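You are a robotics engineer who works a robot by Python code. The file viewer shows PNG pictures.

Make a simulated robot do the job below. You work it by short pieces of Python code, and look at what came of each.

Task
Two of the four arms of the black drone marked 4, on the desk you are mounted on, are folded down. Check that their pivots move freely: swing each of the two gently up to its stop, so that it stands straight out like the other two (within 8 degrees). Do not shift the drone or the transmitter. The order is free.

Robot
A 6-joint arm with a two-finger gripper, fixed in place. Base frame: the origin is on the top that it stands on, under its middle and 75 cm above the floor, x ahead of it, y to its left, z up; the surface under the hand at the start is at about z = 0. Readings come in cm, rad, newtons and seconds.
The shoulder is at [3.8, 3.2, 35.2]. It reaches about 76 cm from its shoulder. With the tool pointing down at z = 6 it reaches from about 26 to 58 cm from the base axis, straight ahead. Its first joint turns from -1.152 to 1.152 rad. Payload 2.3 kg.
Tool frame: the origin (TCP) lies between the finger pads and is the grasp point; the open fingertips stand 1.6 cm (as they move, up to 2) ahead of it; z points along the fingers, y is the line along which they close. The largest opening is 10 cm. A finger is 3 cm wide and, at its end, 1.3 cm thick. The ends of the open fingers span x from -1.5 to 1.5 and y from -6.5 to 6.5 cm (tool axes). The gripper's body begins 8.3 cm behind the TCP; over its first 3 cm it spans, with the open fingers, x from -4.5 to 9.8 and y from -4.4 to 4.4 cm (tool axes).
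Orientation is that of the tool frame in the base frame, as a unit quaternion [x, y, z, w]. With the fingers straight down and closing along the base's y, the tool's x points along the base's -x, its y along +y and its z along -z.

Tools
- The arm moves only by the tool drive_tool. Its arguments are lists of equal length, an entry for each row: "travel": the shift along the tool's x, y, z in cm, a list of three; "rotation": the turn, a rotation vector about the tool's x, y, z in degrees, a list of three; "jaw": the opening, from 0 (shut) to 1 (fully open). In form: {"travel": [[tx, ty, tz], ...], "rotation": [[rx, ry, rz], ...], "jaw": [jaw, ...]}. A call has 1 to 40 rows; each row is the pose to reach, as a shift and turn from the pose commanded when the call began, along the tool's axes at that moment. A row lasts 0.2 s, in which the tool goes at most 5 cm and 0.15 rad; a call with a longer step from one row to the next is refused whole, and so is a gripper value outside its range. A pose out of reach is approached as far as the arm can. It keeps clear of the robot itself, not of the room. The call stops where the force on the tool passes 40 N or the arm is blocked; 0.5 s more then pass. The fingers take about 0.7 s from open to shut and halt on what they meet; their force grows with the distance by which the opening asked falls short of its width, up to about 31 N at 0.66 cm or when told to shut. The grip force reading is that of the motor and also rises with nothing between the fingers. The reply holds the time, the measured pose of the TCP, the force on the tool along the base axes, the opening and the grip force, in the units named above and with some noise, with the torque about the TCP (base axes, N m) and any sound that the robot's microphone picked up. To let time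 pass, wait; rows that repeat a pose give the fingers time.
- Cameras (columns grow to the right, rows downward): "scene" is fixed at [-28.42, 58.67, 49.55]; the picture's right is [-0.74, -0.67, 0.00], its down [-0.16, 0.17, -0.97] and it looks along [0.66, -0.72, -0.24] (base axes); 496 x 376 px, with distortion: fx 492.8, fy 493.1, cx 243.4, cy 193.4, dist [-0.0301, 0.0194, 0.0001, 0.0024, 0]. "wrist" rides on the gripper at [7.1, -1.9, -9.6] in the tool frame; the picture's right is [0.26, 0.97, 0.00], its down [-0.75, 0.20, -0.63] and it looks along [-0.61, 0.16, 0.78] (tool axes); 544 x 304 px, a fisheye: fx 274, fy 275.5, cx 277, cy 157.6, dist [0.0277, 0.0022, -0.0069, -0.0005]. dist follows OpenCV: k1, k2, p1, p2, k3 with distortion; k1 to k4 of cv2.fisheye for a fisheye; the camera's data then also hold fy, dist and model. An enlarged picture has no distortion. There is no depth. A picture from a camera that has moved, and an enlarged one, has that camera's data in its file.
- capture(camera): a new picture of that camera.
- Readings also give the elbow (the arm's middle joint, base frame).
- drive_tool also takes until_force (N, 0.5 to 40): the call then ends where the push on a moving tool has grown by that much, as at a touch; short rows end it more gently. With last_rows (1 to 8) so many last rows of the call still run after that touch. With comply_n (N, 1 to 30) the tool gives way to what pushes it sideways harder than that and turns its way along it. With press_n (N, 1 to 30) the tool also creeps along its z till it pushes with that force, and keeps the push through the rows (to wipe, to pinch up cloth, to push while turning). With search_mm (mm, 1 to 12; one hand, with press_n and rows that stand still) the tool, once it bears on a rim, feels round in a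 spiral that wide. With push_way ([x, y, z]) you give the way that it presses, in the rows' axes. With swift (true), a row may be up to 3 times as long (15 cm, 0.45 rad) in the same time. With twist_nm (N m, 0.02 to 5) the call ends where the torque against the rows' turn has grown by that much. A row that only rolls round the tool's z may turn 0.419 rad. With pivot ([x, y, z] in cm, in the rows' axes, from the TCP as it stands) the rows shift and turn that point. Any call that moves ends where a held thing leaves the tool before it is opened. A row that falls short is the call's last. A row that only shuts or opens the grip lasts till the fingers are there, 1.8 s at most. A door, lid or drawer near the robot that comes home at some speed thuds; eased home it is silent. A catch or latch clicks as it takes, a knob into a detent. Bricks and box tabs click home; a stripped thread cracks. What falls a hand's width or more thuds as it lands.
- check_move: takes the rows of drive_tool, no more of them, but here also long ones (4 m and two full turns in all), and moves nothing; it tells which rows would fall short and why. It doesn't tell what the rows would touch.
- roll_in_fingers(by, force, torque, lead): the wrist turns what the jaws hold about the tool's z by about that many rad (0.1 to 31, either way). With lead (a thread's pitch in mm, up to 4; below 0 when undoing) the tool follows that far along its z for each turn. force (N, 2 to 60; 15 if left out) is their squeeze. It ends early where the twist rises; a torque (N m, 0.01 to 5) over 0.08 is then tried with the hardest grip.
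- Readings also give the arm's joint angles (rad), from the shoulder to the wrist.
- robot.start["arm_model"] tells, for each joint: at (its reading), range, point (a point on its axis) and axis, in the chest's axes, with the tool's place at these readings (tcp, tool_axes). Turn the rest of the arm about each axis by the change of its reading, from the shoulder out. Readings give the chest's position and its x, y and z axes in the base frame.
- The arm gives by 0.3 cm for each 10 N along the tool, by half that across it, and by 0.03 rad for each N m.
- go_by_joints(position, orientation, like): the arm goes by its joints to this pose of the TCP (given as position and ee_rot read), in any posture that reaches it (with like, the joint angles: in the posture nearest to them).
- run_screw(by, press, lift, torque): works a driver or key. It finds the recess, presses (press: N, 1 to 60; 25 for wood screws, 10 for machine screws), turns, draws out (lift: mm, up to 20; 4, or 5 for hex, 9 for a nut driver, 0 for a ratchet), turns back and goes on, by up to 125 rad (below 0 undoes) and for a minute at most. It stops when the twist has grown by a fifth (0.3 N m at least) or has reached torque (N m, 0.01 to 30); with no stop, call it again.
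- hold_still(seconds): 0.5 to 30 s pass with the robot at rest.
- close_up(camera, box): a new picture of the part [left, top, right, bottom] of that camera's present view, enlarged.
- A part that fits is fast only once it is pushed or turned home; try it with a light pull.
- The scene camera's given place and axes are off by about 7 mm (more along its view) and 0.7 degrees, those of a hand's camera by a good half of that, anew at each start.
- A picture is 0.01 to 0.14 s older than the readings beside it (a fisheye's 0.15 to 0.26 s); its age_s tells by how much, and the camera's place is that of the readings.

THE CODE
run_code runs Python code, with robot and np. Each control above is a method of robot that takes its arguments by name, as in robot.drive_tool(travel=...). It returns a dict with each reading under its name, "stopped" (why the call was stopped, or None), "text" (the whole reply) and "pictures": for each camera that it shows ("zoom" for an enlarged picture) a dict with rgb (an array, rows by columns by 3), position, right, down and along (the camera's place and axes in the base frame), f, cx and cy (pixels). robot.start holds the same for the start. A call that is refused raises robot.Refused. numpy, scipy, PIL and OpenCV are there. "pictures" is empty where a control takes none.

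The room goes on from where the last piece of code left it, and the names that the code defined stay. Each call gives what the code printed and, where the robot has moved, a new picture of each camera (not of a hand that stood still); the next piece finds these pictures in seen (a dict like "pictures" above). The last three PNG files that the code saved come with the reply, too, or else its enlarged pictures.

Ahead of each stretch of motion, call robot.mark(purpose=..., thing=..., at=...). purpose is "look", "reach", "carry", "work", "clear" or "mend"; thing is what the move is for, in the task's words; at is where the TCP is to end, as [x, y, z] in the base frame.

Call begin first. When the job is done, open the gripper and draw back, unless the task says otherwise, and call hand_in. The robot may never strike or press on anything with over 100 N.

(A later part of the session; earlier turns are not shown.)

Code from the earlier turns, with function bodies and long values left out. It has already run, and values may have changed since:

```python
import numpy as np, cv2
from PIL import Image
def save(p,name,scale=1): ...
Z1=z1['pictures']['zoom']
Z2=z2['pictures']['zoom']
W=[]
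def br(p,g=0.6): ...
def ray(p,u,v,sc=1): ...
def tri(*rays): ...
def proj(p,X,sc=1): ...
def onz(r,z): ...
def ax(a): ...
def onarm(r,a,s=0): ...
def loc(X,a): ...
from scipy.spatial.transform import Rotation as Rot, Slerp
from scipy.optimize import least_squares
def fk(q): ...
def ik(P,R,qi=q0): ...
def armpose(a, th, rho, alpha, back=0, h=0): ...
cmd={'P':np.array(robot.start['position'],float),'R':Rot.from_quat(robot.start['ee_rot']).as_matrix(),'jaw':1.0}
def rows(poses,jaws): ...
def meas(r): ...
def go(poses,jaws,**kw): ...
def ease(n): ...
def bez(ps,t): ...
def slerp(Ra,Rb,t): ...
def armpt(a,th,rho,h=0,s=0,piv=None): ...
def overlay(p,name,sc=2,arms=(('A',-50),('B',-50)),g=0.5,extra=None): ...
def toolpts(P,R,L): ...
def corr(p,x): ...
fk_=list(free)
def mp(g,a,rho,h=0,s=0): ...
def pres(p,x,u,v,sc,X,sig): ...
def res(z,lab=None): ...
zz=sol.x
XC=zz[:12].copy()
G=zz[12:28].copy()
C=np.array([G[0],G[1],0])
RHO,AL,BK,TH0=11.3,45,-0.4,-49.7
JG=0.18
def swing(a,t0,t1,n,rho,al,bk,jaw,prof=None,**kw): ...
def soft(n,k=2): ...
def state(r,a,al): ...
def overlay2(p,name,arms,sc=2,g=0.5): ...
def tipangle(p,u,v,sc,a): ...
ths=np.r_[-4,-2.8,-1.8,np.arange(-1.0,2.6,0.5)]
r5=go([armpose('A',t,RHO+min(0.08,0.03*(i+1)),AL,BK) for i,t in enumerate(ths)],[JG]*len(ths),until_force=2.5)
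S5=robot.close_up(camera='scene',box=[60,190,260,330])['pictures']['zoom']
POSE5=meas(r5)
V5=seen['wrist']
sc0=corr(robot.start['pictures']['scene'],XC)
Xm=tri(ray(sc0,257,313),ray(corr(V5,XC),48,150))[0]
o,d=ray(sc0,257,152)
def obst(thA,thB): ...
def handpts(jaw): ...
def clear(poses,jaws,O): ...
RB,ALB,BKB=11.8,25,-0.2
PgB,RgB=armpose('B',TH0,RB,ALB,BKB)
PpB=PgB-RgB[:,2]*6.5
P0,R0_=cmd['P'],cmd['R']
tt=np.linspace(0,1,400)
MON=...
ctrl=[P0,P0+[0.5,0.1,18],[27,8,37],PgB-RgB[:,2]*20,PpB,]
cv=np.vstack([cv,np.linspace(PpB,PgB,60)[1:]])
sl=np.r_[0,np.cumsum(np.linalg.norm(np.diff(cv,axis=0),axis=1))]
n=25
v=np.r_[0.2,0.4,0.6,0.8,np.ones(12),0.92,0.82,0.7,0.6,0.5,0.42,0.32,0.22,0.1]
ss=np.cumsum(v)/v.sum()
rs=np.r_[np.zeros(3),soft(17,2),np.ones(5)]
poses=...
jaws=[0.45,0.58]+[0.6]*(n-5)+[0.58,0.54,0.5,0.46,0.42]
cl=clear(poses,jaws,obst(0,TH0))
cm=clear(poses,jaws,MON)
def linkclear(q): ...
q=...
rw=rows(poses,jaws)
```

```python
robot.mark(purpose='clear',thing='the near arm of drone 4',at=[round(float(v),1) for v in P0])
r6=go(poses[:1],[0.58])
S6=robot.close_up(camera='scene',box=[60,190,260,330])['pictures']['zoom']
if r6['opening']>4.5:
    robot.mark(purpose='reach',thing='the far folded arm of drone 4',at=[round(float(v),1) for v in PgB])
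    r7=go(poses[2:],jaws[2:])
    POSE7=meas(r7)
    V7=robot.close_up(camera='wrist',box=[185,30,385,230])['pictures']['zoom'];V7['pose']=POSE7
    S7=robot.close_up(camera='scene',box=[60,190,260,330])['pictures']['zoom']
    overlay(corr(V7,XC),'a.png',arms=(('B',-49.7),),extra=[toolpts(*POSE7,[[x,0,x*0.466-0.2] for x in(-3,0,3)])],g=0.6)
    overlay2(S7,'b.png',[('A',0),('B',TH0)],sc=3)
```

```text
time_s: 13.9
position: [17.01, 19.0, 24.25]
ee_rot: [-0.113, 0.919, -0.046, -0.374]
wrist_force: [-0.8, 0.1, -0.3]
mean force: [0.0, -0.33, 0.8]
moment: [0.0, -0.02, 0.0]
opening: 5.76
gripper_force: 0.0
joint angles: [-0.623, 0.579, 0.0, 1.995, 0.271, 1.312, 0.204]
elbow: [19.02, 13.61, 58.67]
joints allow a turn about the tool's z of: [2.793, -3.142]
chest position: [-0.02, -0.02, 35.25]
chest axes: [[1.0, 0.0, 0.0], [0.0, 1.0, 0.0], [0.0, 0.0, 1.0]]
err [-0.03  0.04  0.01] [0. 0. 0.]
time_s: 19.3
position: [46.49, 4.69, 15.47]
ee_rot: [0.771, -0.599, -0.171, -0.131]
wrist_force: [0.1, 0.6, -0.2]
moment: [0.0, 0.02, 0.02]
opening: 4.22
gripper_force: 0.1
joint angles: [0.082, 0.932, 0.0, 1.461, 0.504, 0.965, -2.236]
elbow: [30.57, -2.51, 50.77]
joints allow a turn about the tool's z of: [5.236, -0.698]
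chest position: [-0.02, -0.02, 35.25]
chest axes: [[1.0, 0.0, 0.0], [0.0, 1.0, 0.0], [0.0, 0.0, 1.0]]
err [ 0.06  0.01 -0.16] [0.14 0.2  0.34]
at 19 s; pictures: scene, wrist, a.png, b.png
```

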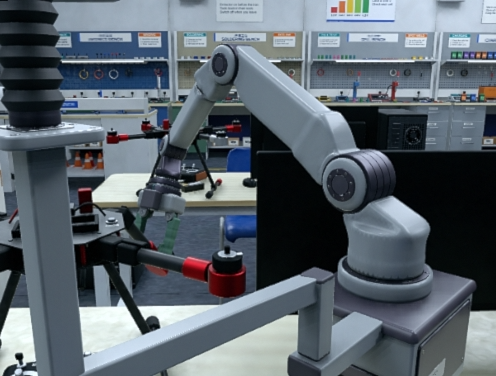

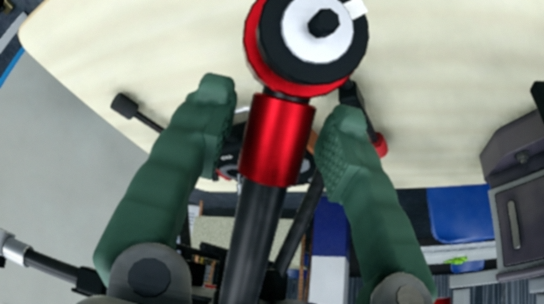

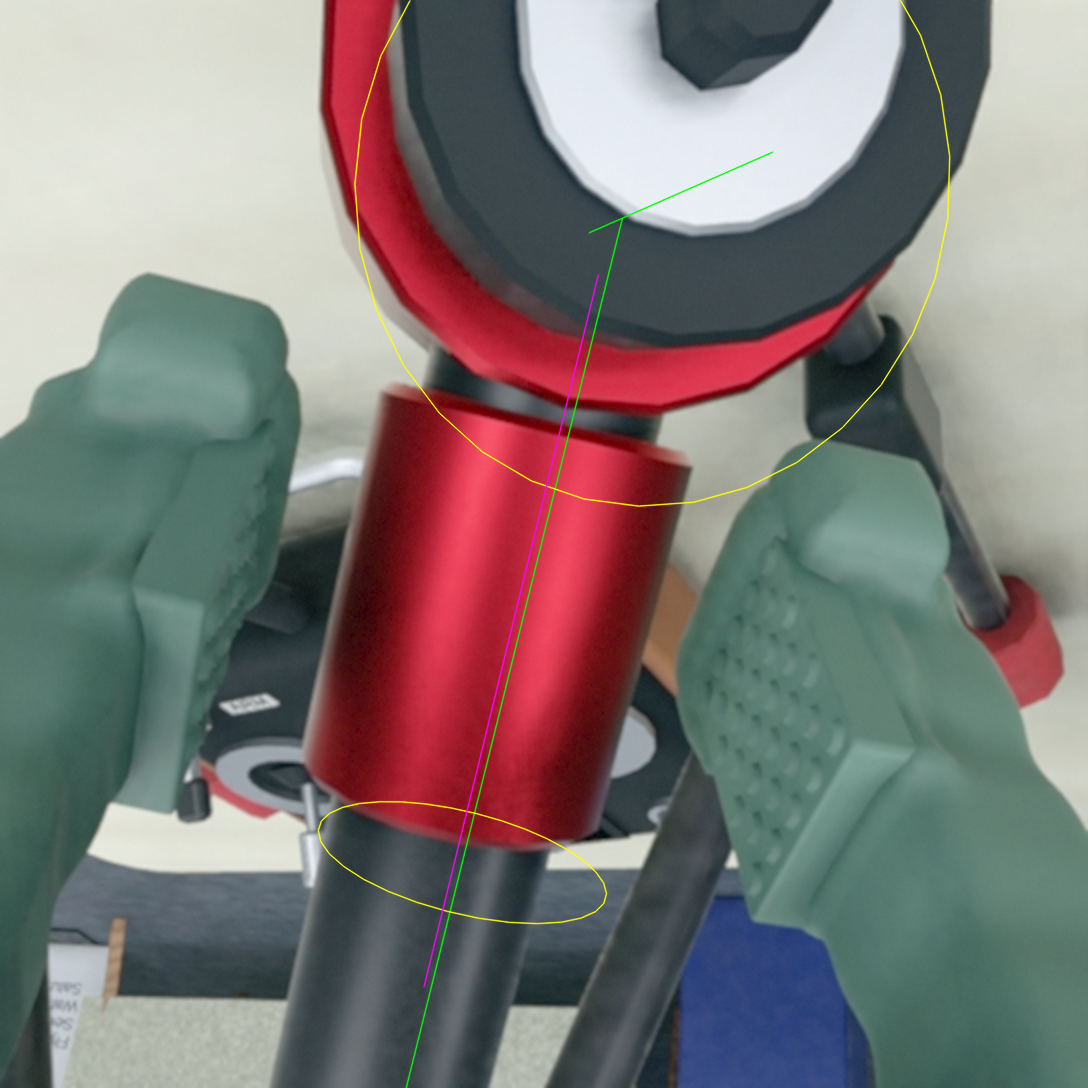

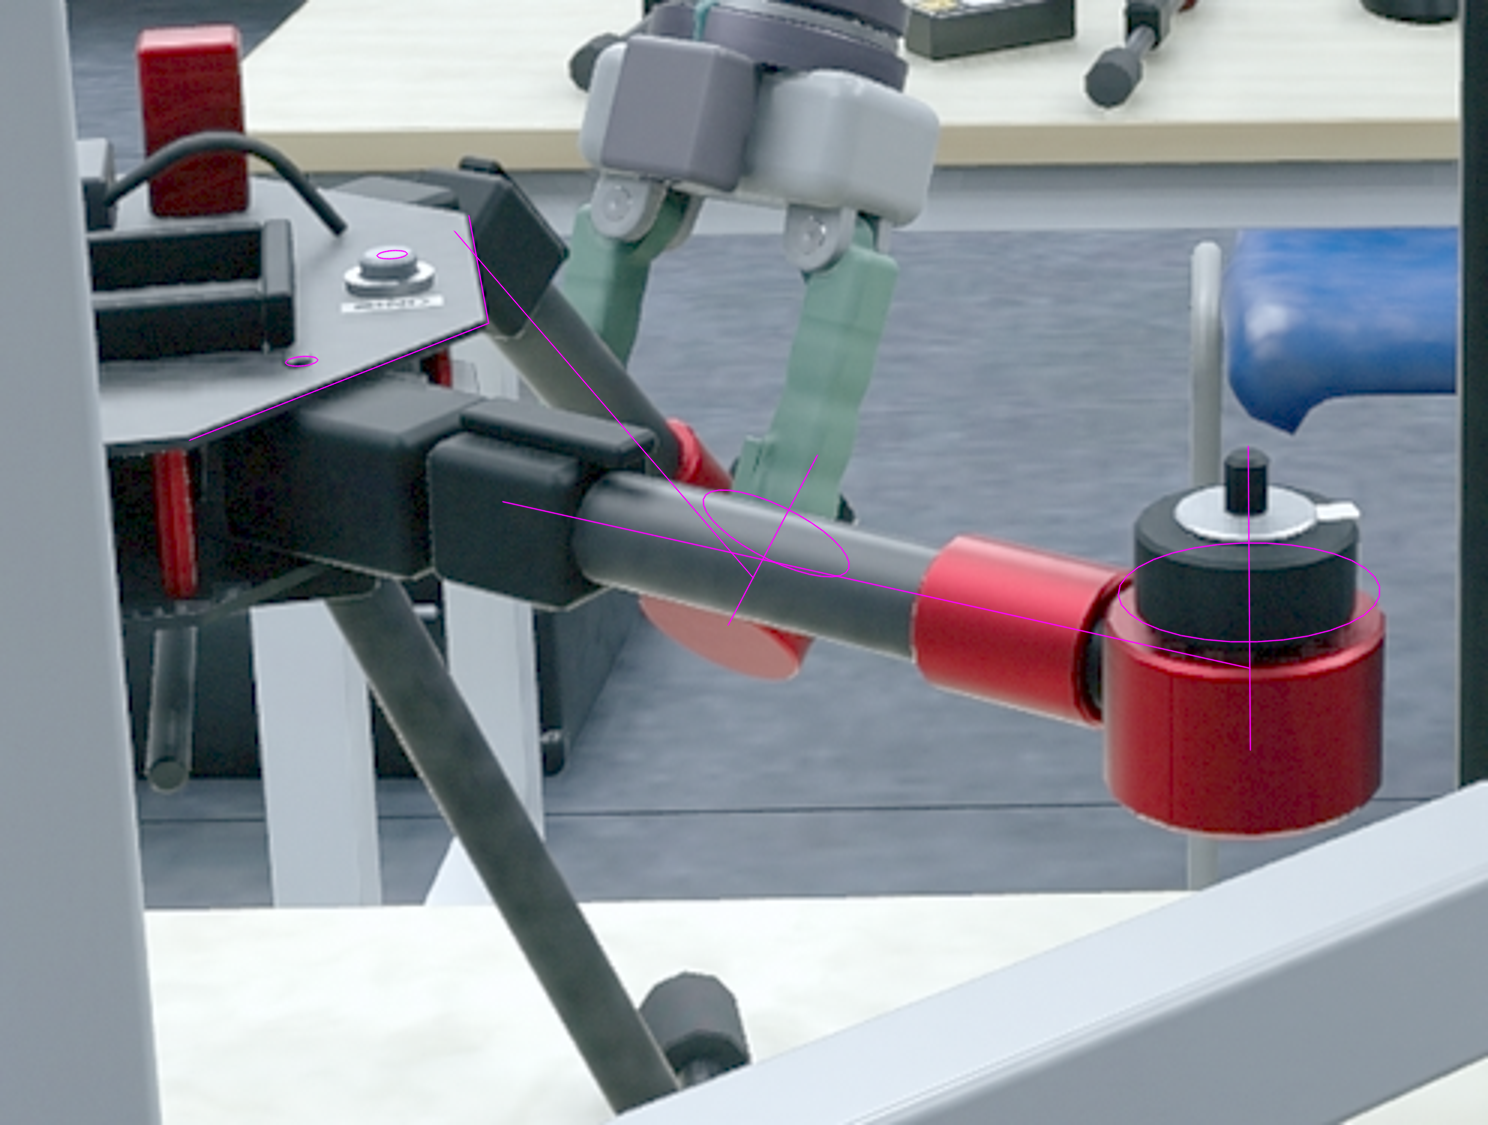

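```python
q=corr(V7,XC);A_=armpt('B',TH0,0);e,nB=ax('B');D_=armpt('B',TH0,1)-A_
def off(uvs):
    def f(x):
        out=[]
        for u,v in uvs:
            o,d=ray(q,u,v,2);n=np.cross(d,D_);out.append(abs((A_+x[0]*nB-o)@n)/np.linalg.norm(n)-x[1])
        return out
    return least_squares(f,[0,1.35]).x
so=off([(381,400),(305,750),(690,475),(598,825)]);print('collar side offset, radius',so,'hand',loc(POSE7[0],'B'))
SB=float(np.clip(so[0]-(loc(POSE7[0],'B')[1]-loc(PgB,'B')[1]),-0.3,0.3));print(SB)
def poseB(th,dr=0,s=None):
    P,R=armpose('B',th,RB+dr,ALB,BKB);return P+(SB if s is None else s)*nB,R
JB=0.165
robot.mark(purpose='reach',thing='the far folded arm of drone 4',at=[round(float(v),1) for v in poseB(TH0)[0]])
r8=go([poseB(TH0)]*3,[0.3,JB,JB]);state(r8,'B',ALB)
if r8['gripper_force']>8 and np.linalg.norm(r8['mean force'])<4:
    robot.mark(purpose='work',thing='the far folded arm of drone 4',at=[round(float(v),1) for v in poseB(0)[0]])
    st=np.r_[0.9,1.7,np.full(17,2.42),2.0,1.5,1.1,0.8,0.6,0.5]
    ths=TH0+np.cumsum(st)*(0.5-TH0)/st.sum()
    r9=go([poseB(t) for t in ths],[JB]*len(ths),until_force=5);state(r9,'B',ALB)
    S9=robot.close_up(camera='scene',box=[60,170,260,310])['pictures']['zoom']
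    overlay2(S9,'a.png',[('A',0),('B',0)],sc=3)
```

```text
collar side offset, radius [0.26 1.35] hand [20.95  0.06 15.47]
0.20290541532184558
time_s: 20.6
position: [46.64, 4.69, 15.52]
ee_rot: [0.769, -0.602, -0.172, -0.132]
wrist_force: [-3.2, 2.1, 1.2]
mean force: [-2.09, 2.14, 0.84]
moment: [-0.01, 0.02, 0.0]
opening: 2.18
gripper_force: 18.2
joint angles: [0.082, 0.935, 0.0, 1.454, 0.506, 0.969, -2.232]
elbow: [30.33, -2.58, 50.6]
joints allow a turn about the tool's z of: [5.236, -0.698]
chest position: [-0.02, -0.02, 35.25]
chest axes: [[1.0, 0.0, 0.0], [0.0, 1.0, 0.0], [0.0, 0.0, 1.0]]
err [ 0.01 -0.04 -0.11] [ 0.27  0.31 -0.07]
hand angle -50.0 tcp angle -50.8 rad 12.0 side 0.2 F(u,w,n) [-2.3  -1.44 -1.51] M_n -0.0
time_s: 22.3
position: [46.91, 3.66, 16.54]
ee_rot: [0.778, -0.609, -0.121, -0.091]
wrist_force: [0.5, -0.3, -0.2]
moment: [-0.01, 0.03, 0.0]
opening: 2.18
gripper_force: 17.7
joint angles: [0.051, 0.878, 0.0, 1.477, 0.365, 0.916, -2.107]
elbow: [29.49, -1.24, 52.45]
joints allow a turn about the tool's z of: [5.061, -0.873]
chest position: [-0.02, -0.02, 35.25]
chest axes: [[1.0, 0.0, 0.0], [0.0, 1.0, 0.0], [0.0, 0.0, 1.0]]
stopped in row 6: the force on the tool changed by as much as was asked; the commanded pose now lies on the row's line, as far along as the tool got
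err [-0.77  3.14 -8.19] [41.57 10.67 -0.19]
hand angle -42.4 tcp angle -43.7 rad 11.97 side 0.21 F(u,w,n) [0.44 0.13 0.41] M_n -0.0
at 22 s; pictures: scene, wrist, a.png
```

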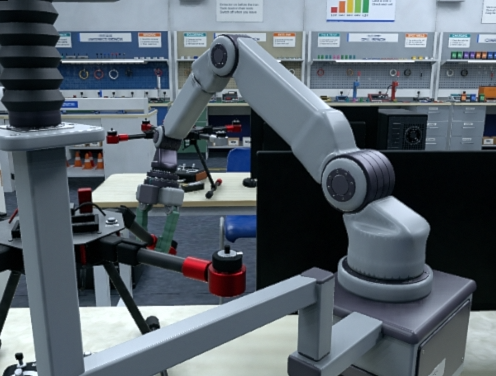

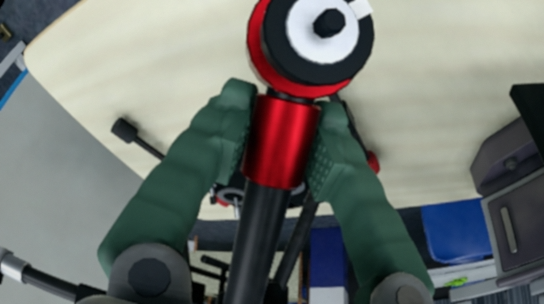

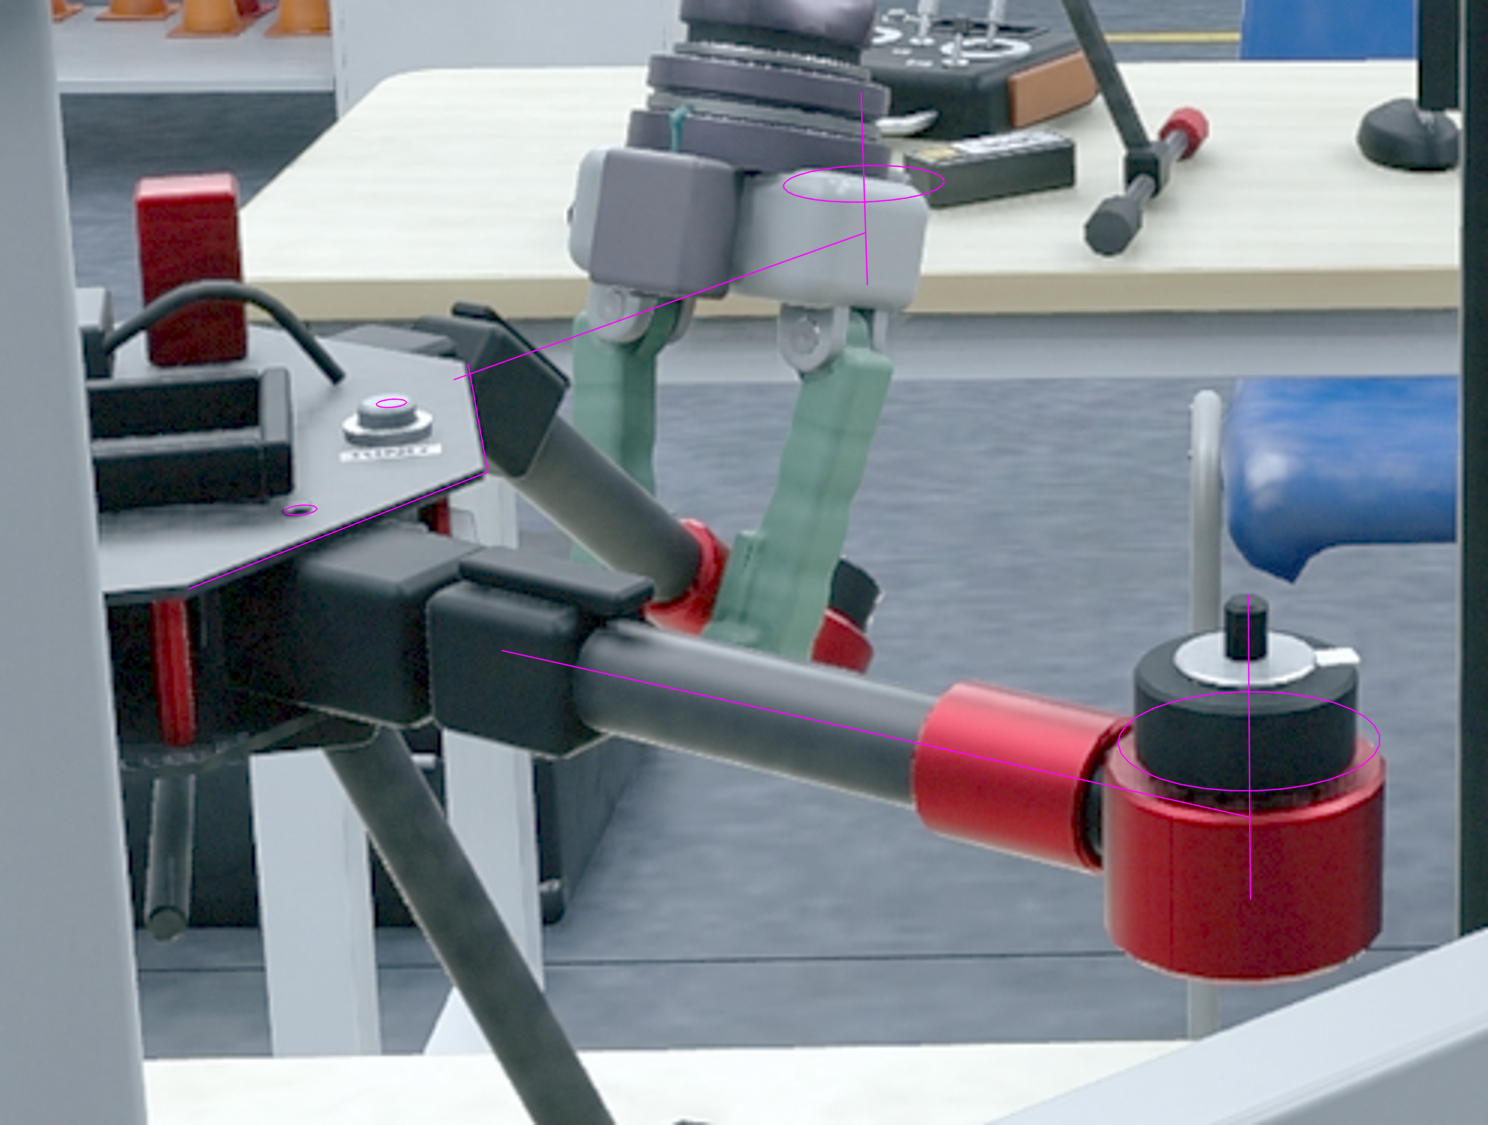

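```python
robot.mark(purpose='work',thing='the far folded arm of drone 4',at=[round(float(v),1) for v in poseB(0)[0]])
ths=-42.4+(-4+42.4)*soft(18,1)
r10=go([poseB(t) for t in ths],[JB]*len(ths),until_force=8);state(r10,'B',ALB)
if r10['stopped'] is None:
    ths=np.r_[-3,-2,-1.3,np.arange(-0.8,2.0,0.4)]
    r11=go([poseB(t) for t in ths],[JB]*len(ths),until_force=2.5);state(r11,'B',ALB)
S9=robot.close_up(camera='scene',box=[60,170,260,310])['pictures']['zoom']
overlay2(S9,'a.png',[('A',0),('B',0)],sc=3)
```

```text
time_s: 26.6
position: [47.6, 0.52, 23.79]
ee_rot: [0.774, -0.606, 0.147, 0.114]
wrist_force: [2.6, -2.2, 0.2]
moment: [-0.02, 0.06, -0.01]
opening: 2.15
gripper_force: 18.2
joint angles: [-0.175, 0.681, 0.0, 1.562, -0.473, 0.929, -1.346]
elbow: [25.09, 4.59, 56.64]
joints allow a turn about the tool's z of: [4.363, -1.571]
chest position: [-0.02, -0.02, 35.25]
chest axes: [[1.0, 0.0, 0.0], [0.0, 1.0, 0.0], [0.0, 0.0, 1.0]]
err [-0.07 -0.04 -0.01] [-0.4  -0.2  -0.11]
hand angle -3.6 tcp angle -4.9 rad 11.91 side 0.12 F(u,w,n) [2.75 0.37 1.99] M_n -0.0
time_s: 27.8
position: [47.64, 0.41, 24.27]
ee_rot: [0.771, -0.604, 0.158, 0.125]
wrist_force: [-1.3, -0.8, 4.7]
moment: [-0.06, 0.06, 0.0]
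opening: 2.15
gripper_force: 18.3
joint angles: [-0.188, 0.677, 0.0, 1.557, -0.506, 0.949, -1.318]
elbow: [24.91, 4.95, 56.58]
joints allow a turn about the tool's z of: [4.189, -1.571]
chest position: [-0.02, -0.02, 35.25]
chest axes: [[1.0, 0.0, 0.0], [0.0, 1.0, 0.0], [0.0, 0.0, 1.0]]
heard: click
stopped in row 3: the force on the tool changed by as much as was asked; the commanded pose now lies on the row's line, as far along as the tool got
err [-0.04 -0.11 -0.69] [ 3.23  0.91 -0.18]
hand angle -1.8 tcp angle -2.6 rad 12.0 side 0.14 F(u,w,n) [ 0.32  4.71 -1.45] M_n -0.04
at 28 s; pictures: scene, wrist, a.png
```

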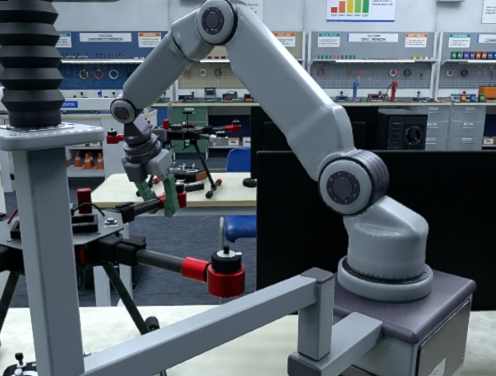

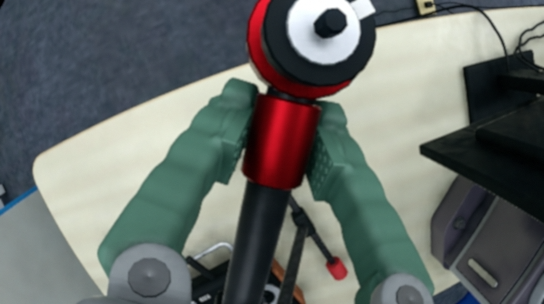

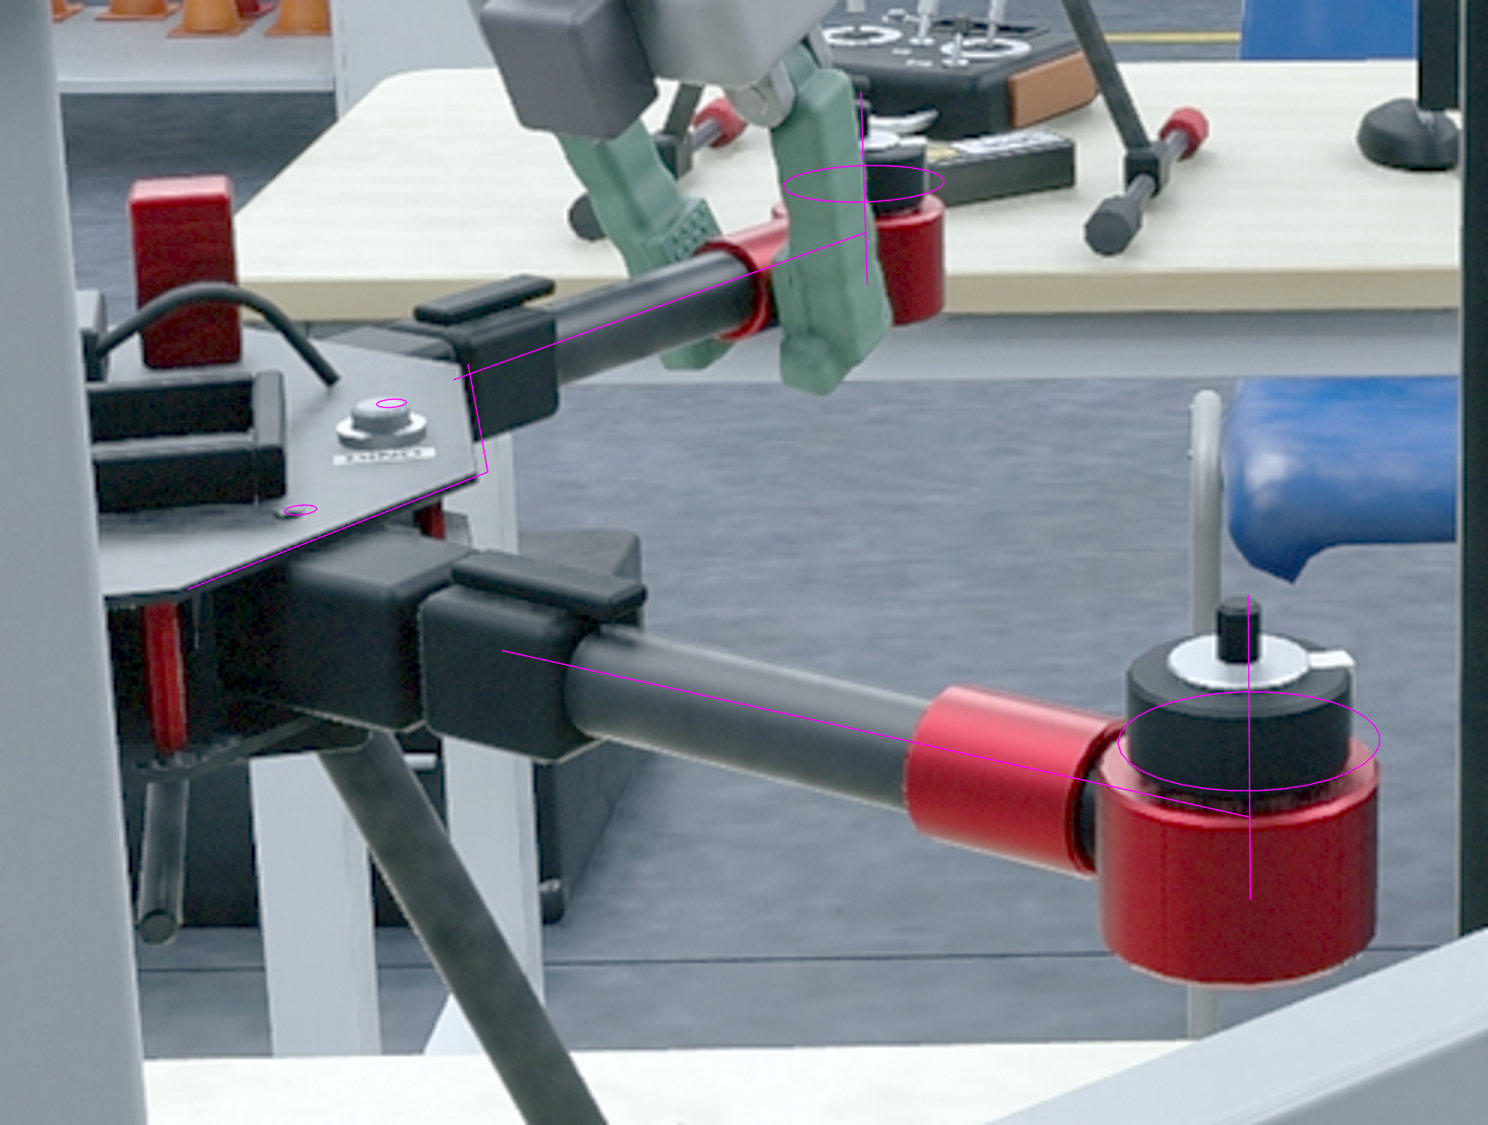

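```python
P0,R0_=cmd['P'],cmd['R'];Pe=P0+np.array([0,0,13.])
robot.mark(purpose='clear',thing='the far arm of drone 4',at=[round(float(v),1) for v in Pe])
ts=ease(7)
poses=[(P0,R0_)]+[(P0+(Pe-P0)*t,R0_) for t in ts];jaws=[0.6]+[0.7,0.8,0.9,1,1,1,1]
print(clear(poses,jaws,obst(0,0)))
r12=go(poses,jaws)
S10=robot.close_up(camera='scene',box=[60,170,260,310])['pictures']['zoom']
overlay2(S10,'a.png',[('A',0),('B',0)],sc=3)
S11=robot.close_up(camera='scene',box=[0,170,130,376])['pictures']['zoom']
Image.fromarray(np.hstack([br(Z2)['rgb'],br(S11)['rgb']])).resize((1984,750),Image.BICUBIC).save('b.png')
```

```text
[1.43 1.71 2.12 3.07 4.7  6.51 7.91 8.42]
time_s: 30.7
position: [47.64, 0.68, 37.1]
ee_rot: [0.771, -0.604, 0.159, 0.124]
wrist_force: [-0.1, 0.1, 0.4]
moment: [0.01, 0.01, 0.01]
opening: 10.01
gripper_force: 0.1
joint angles: [-0.19, 0.524, 0.0, 1.276, -0.415, 1.339, -1.527]
elbow: [21.88, 4.17, 59.66]
joints allow a turn about the tool's z of: [4.538, -1.396]
chest position: [-0.02, -0.02, 35.25]
chest axes: [[1.0, 0.0, 0.0], [0.0, 1.0, 0.0], [0.0, 0.0, 1.0]]
err [ 0.    0.27 -0.17] [ 0.02 -0.16  0.03]
at 31 s; pictures: scene, wrist, a.png, b.png
```

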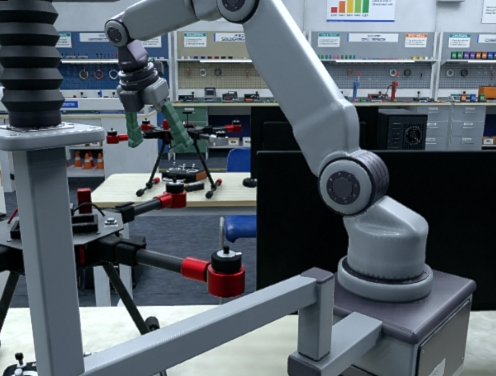

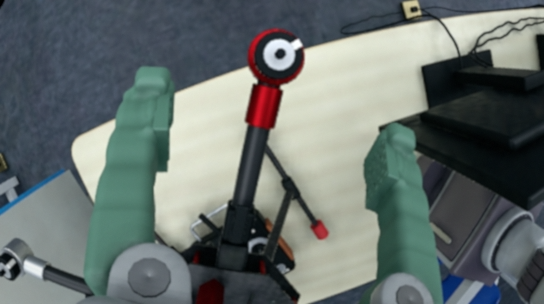

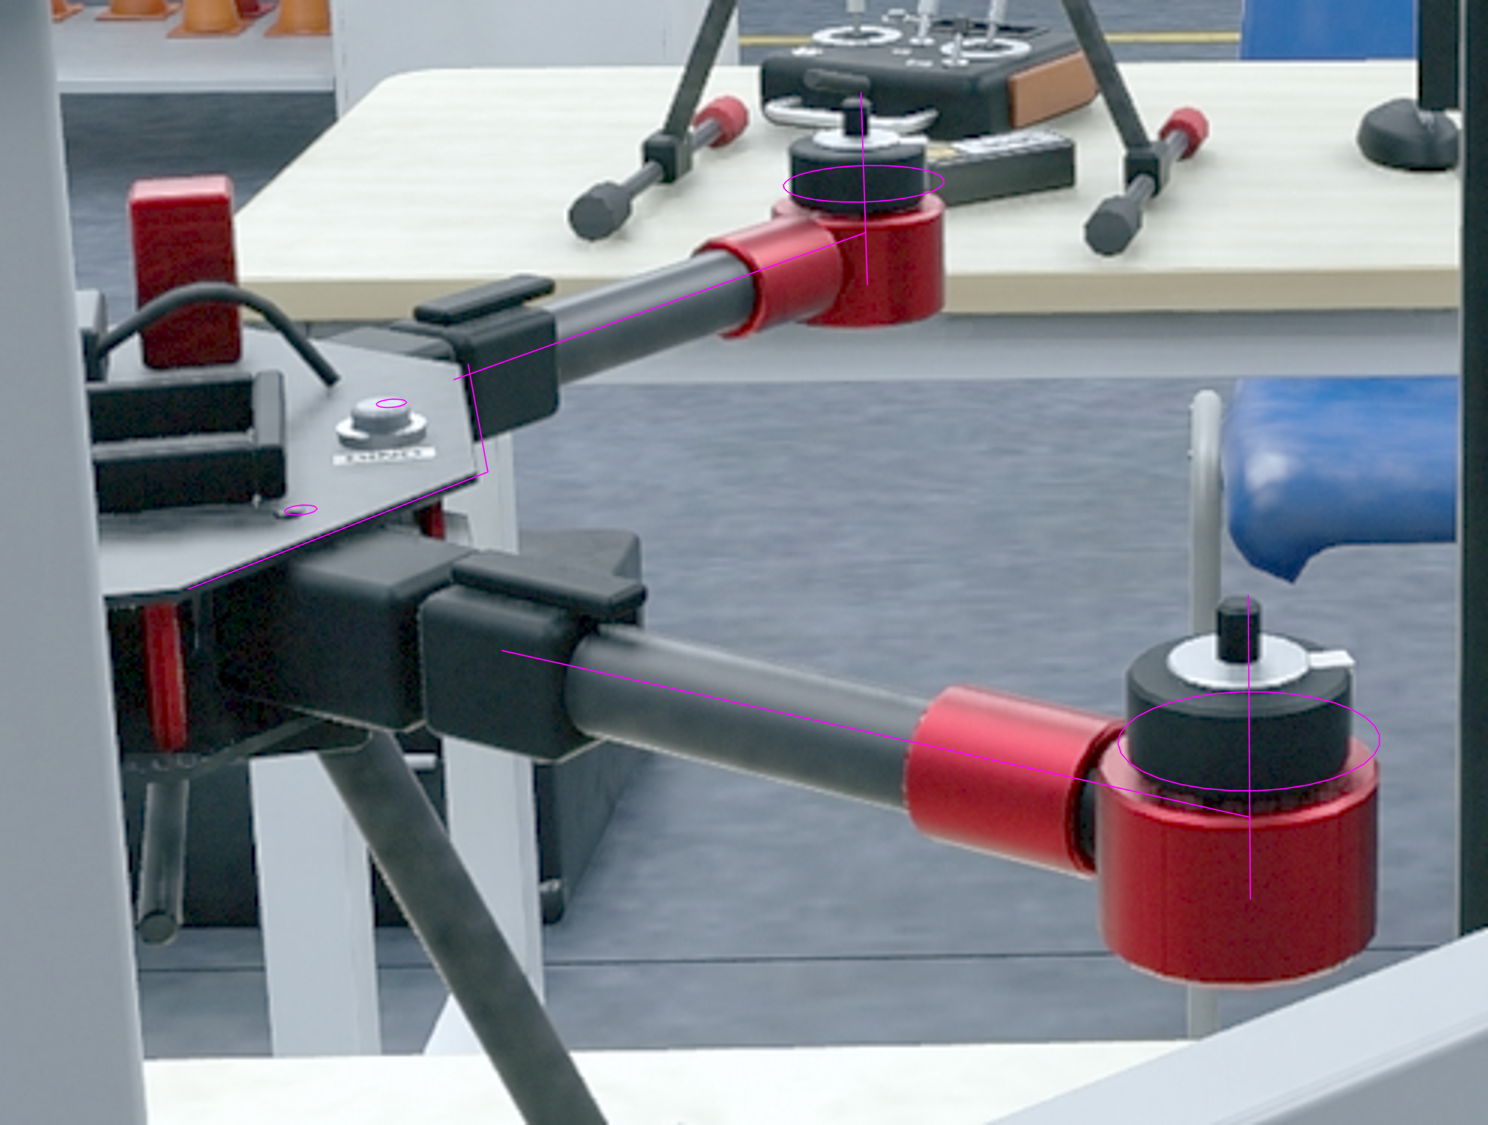

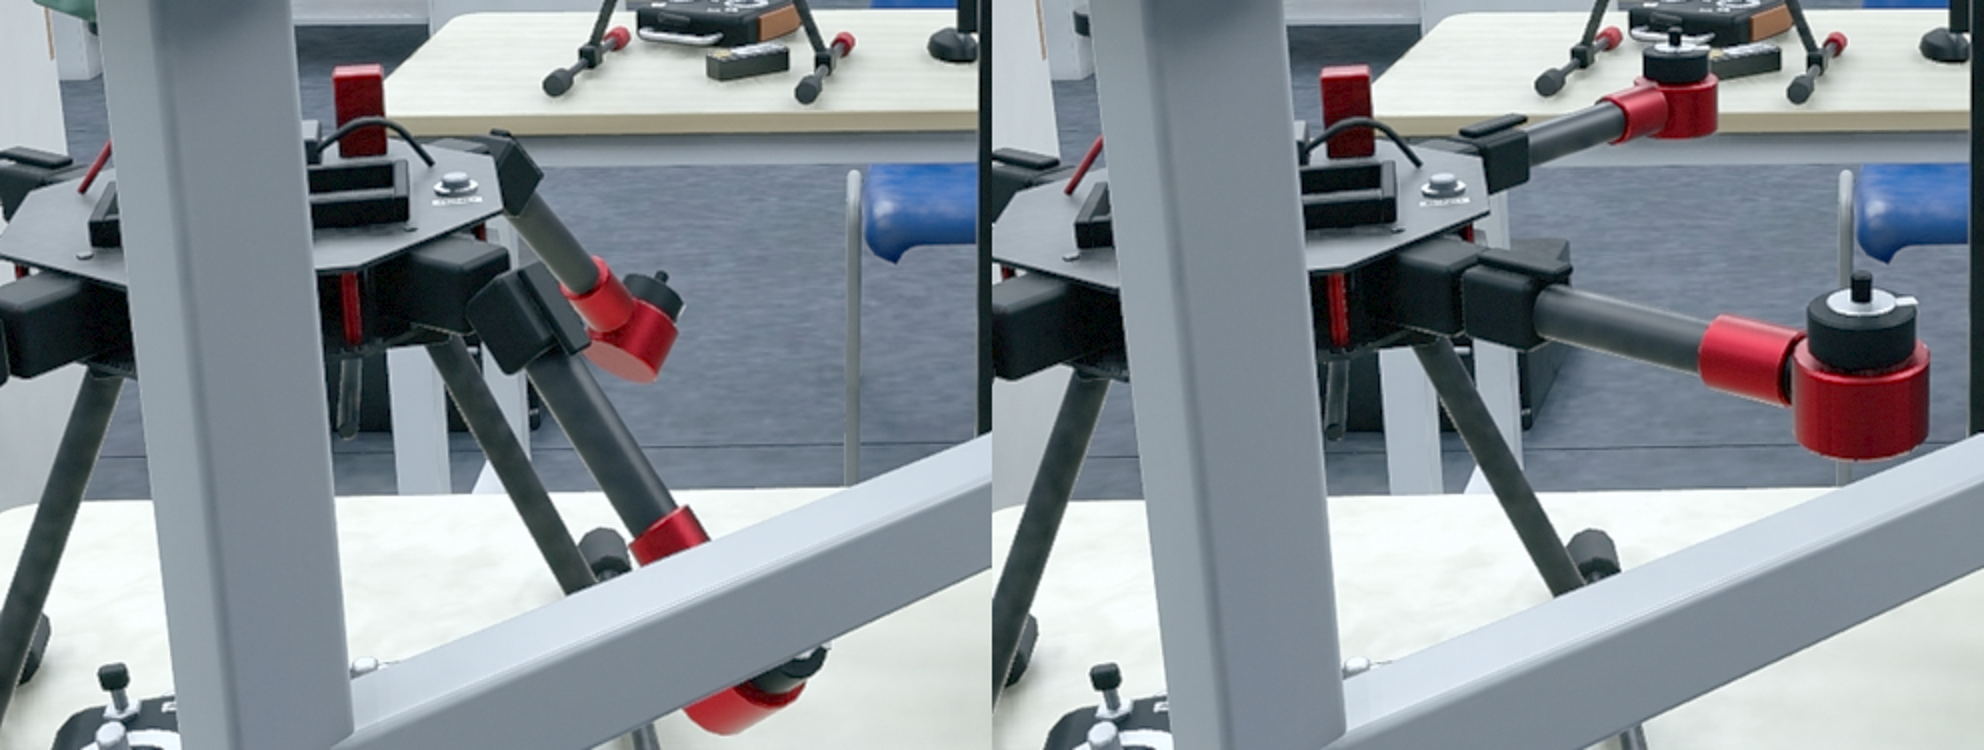

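```python
print('A',tipangle(S10,1239,603,3,'A'),'B',tipangle(S10,856,101,3,'B'))
pp=dict(zip(fk_,zz[37:].reshape(-1,3)))
print('BIND shift',onz(ray(corr(S10,XC),381,405,3),pp['bind'][2])-onz(ray(corr(S7,XC),390,254,3),pp['bind'][2]))
```

```text
A (np.float64(-0.3999999999999986), np.float64(0.17111138689580474)) B (np.float64(-0.7999999999999972), np.float64(0.1644271798521815))
BIND shift [-0.02  0.21  0.  ]
at 31 s; pictures: none, as the robot has not moved
```

Request:
hand_in()

```text
Handed in.
```

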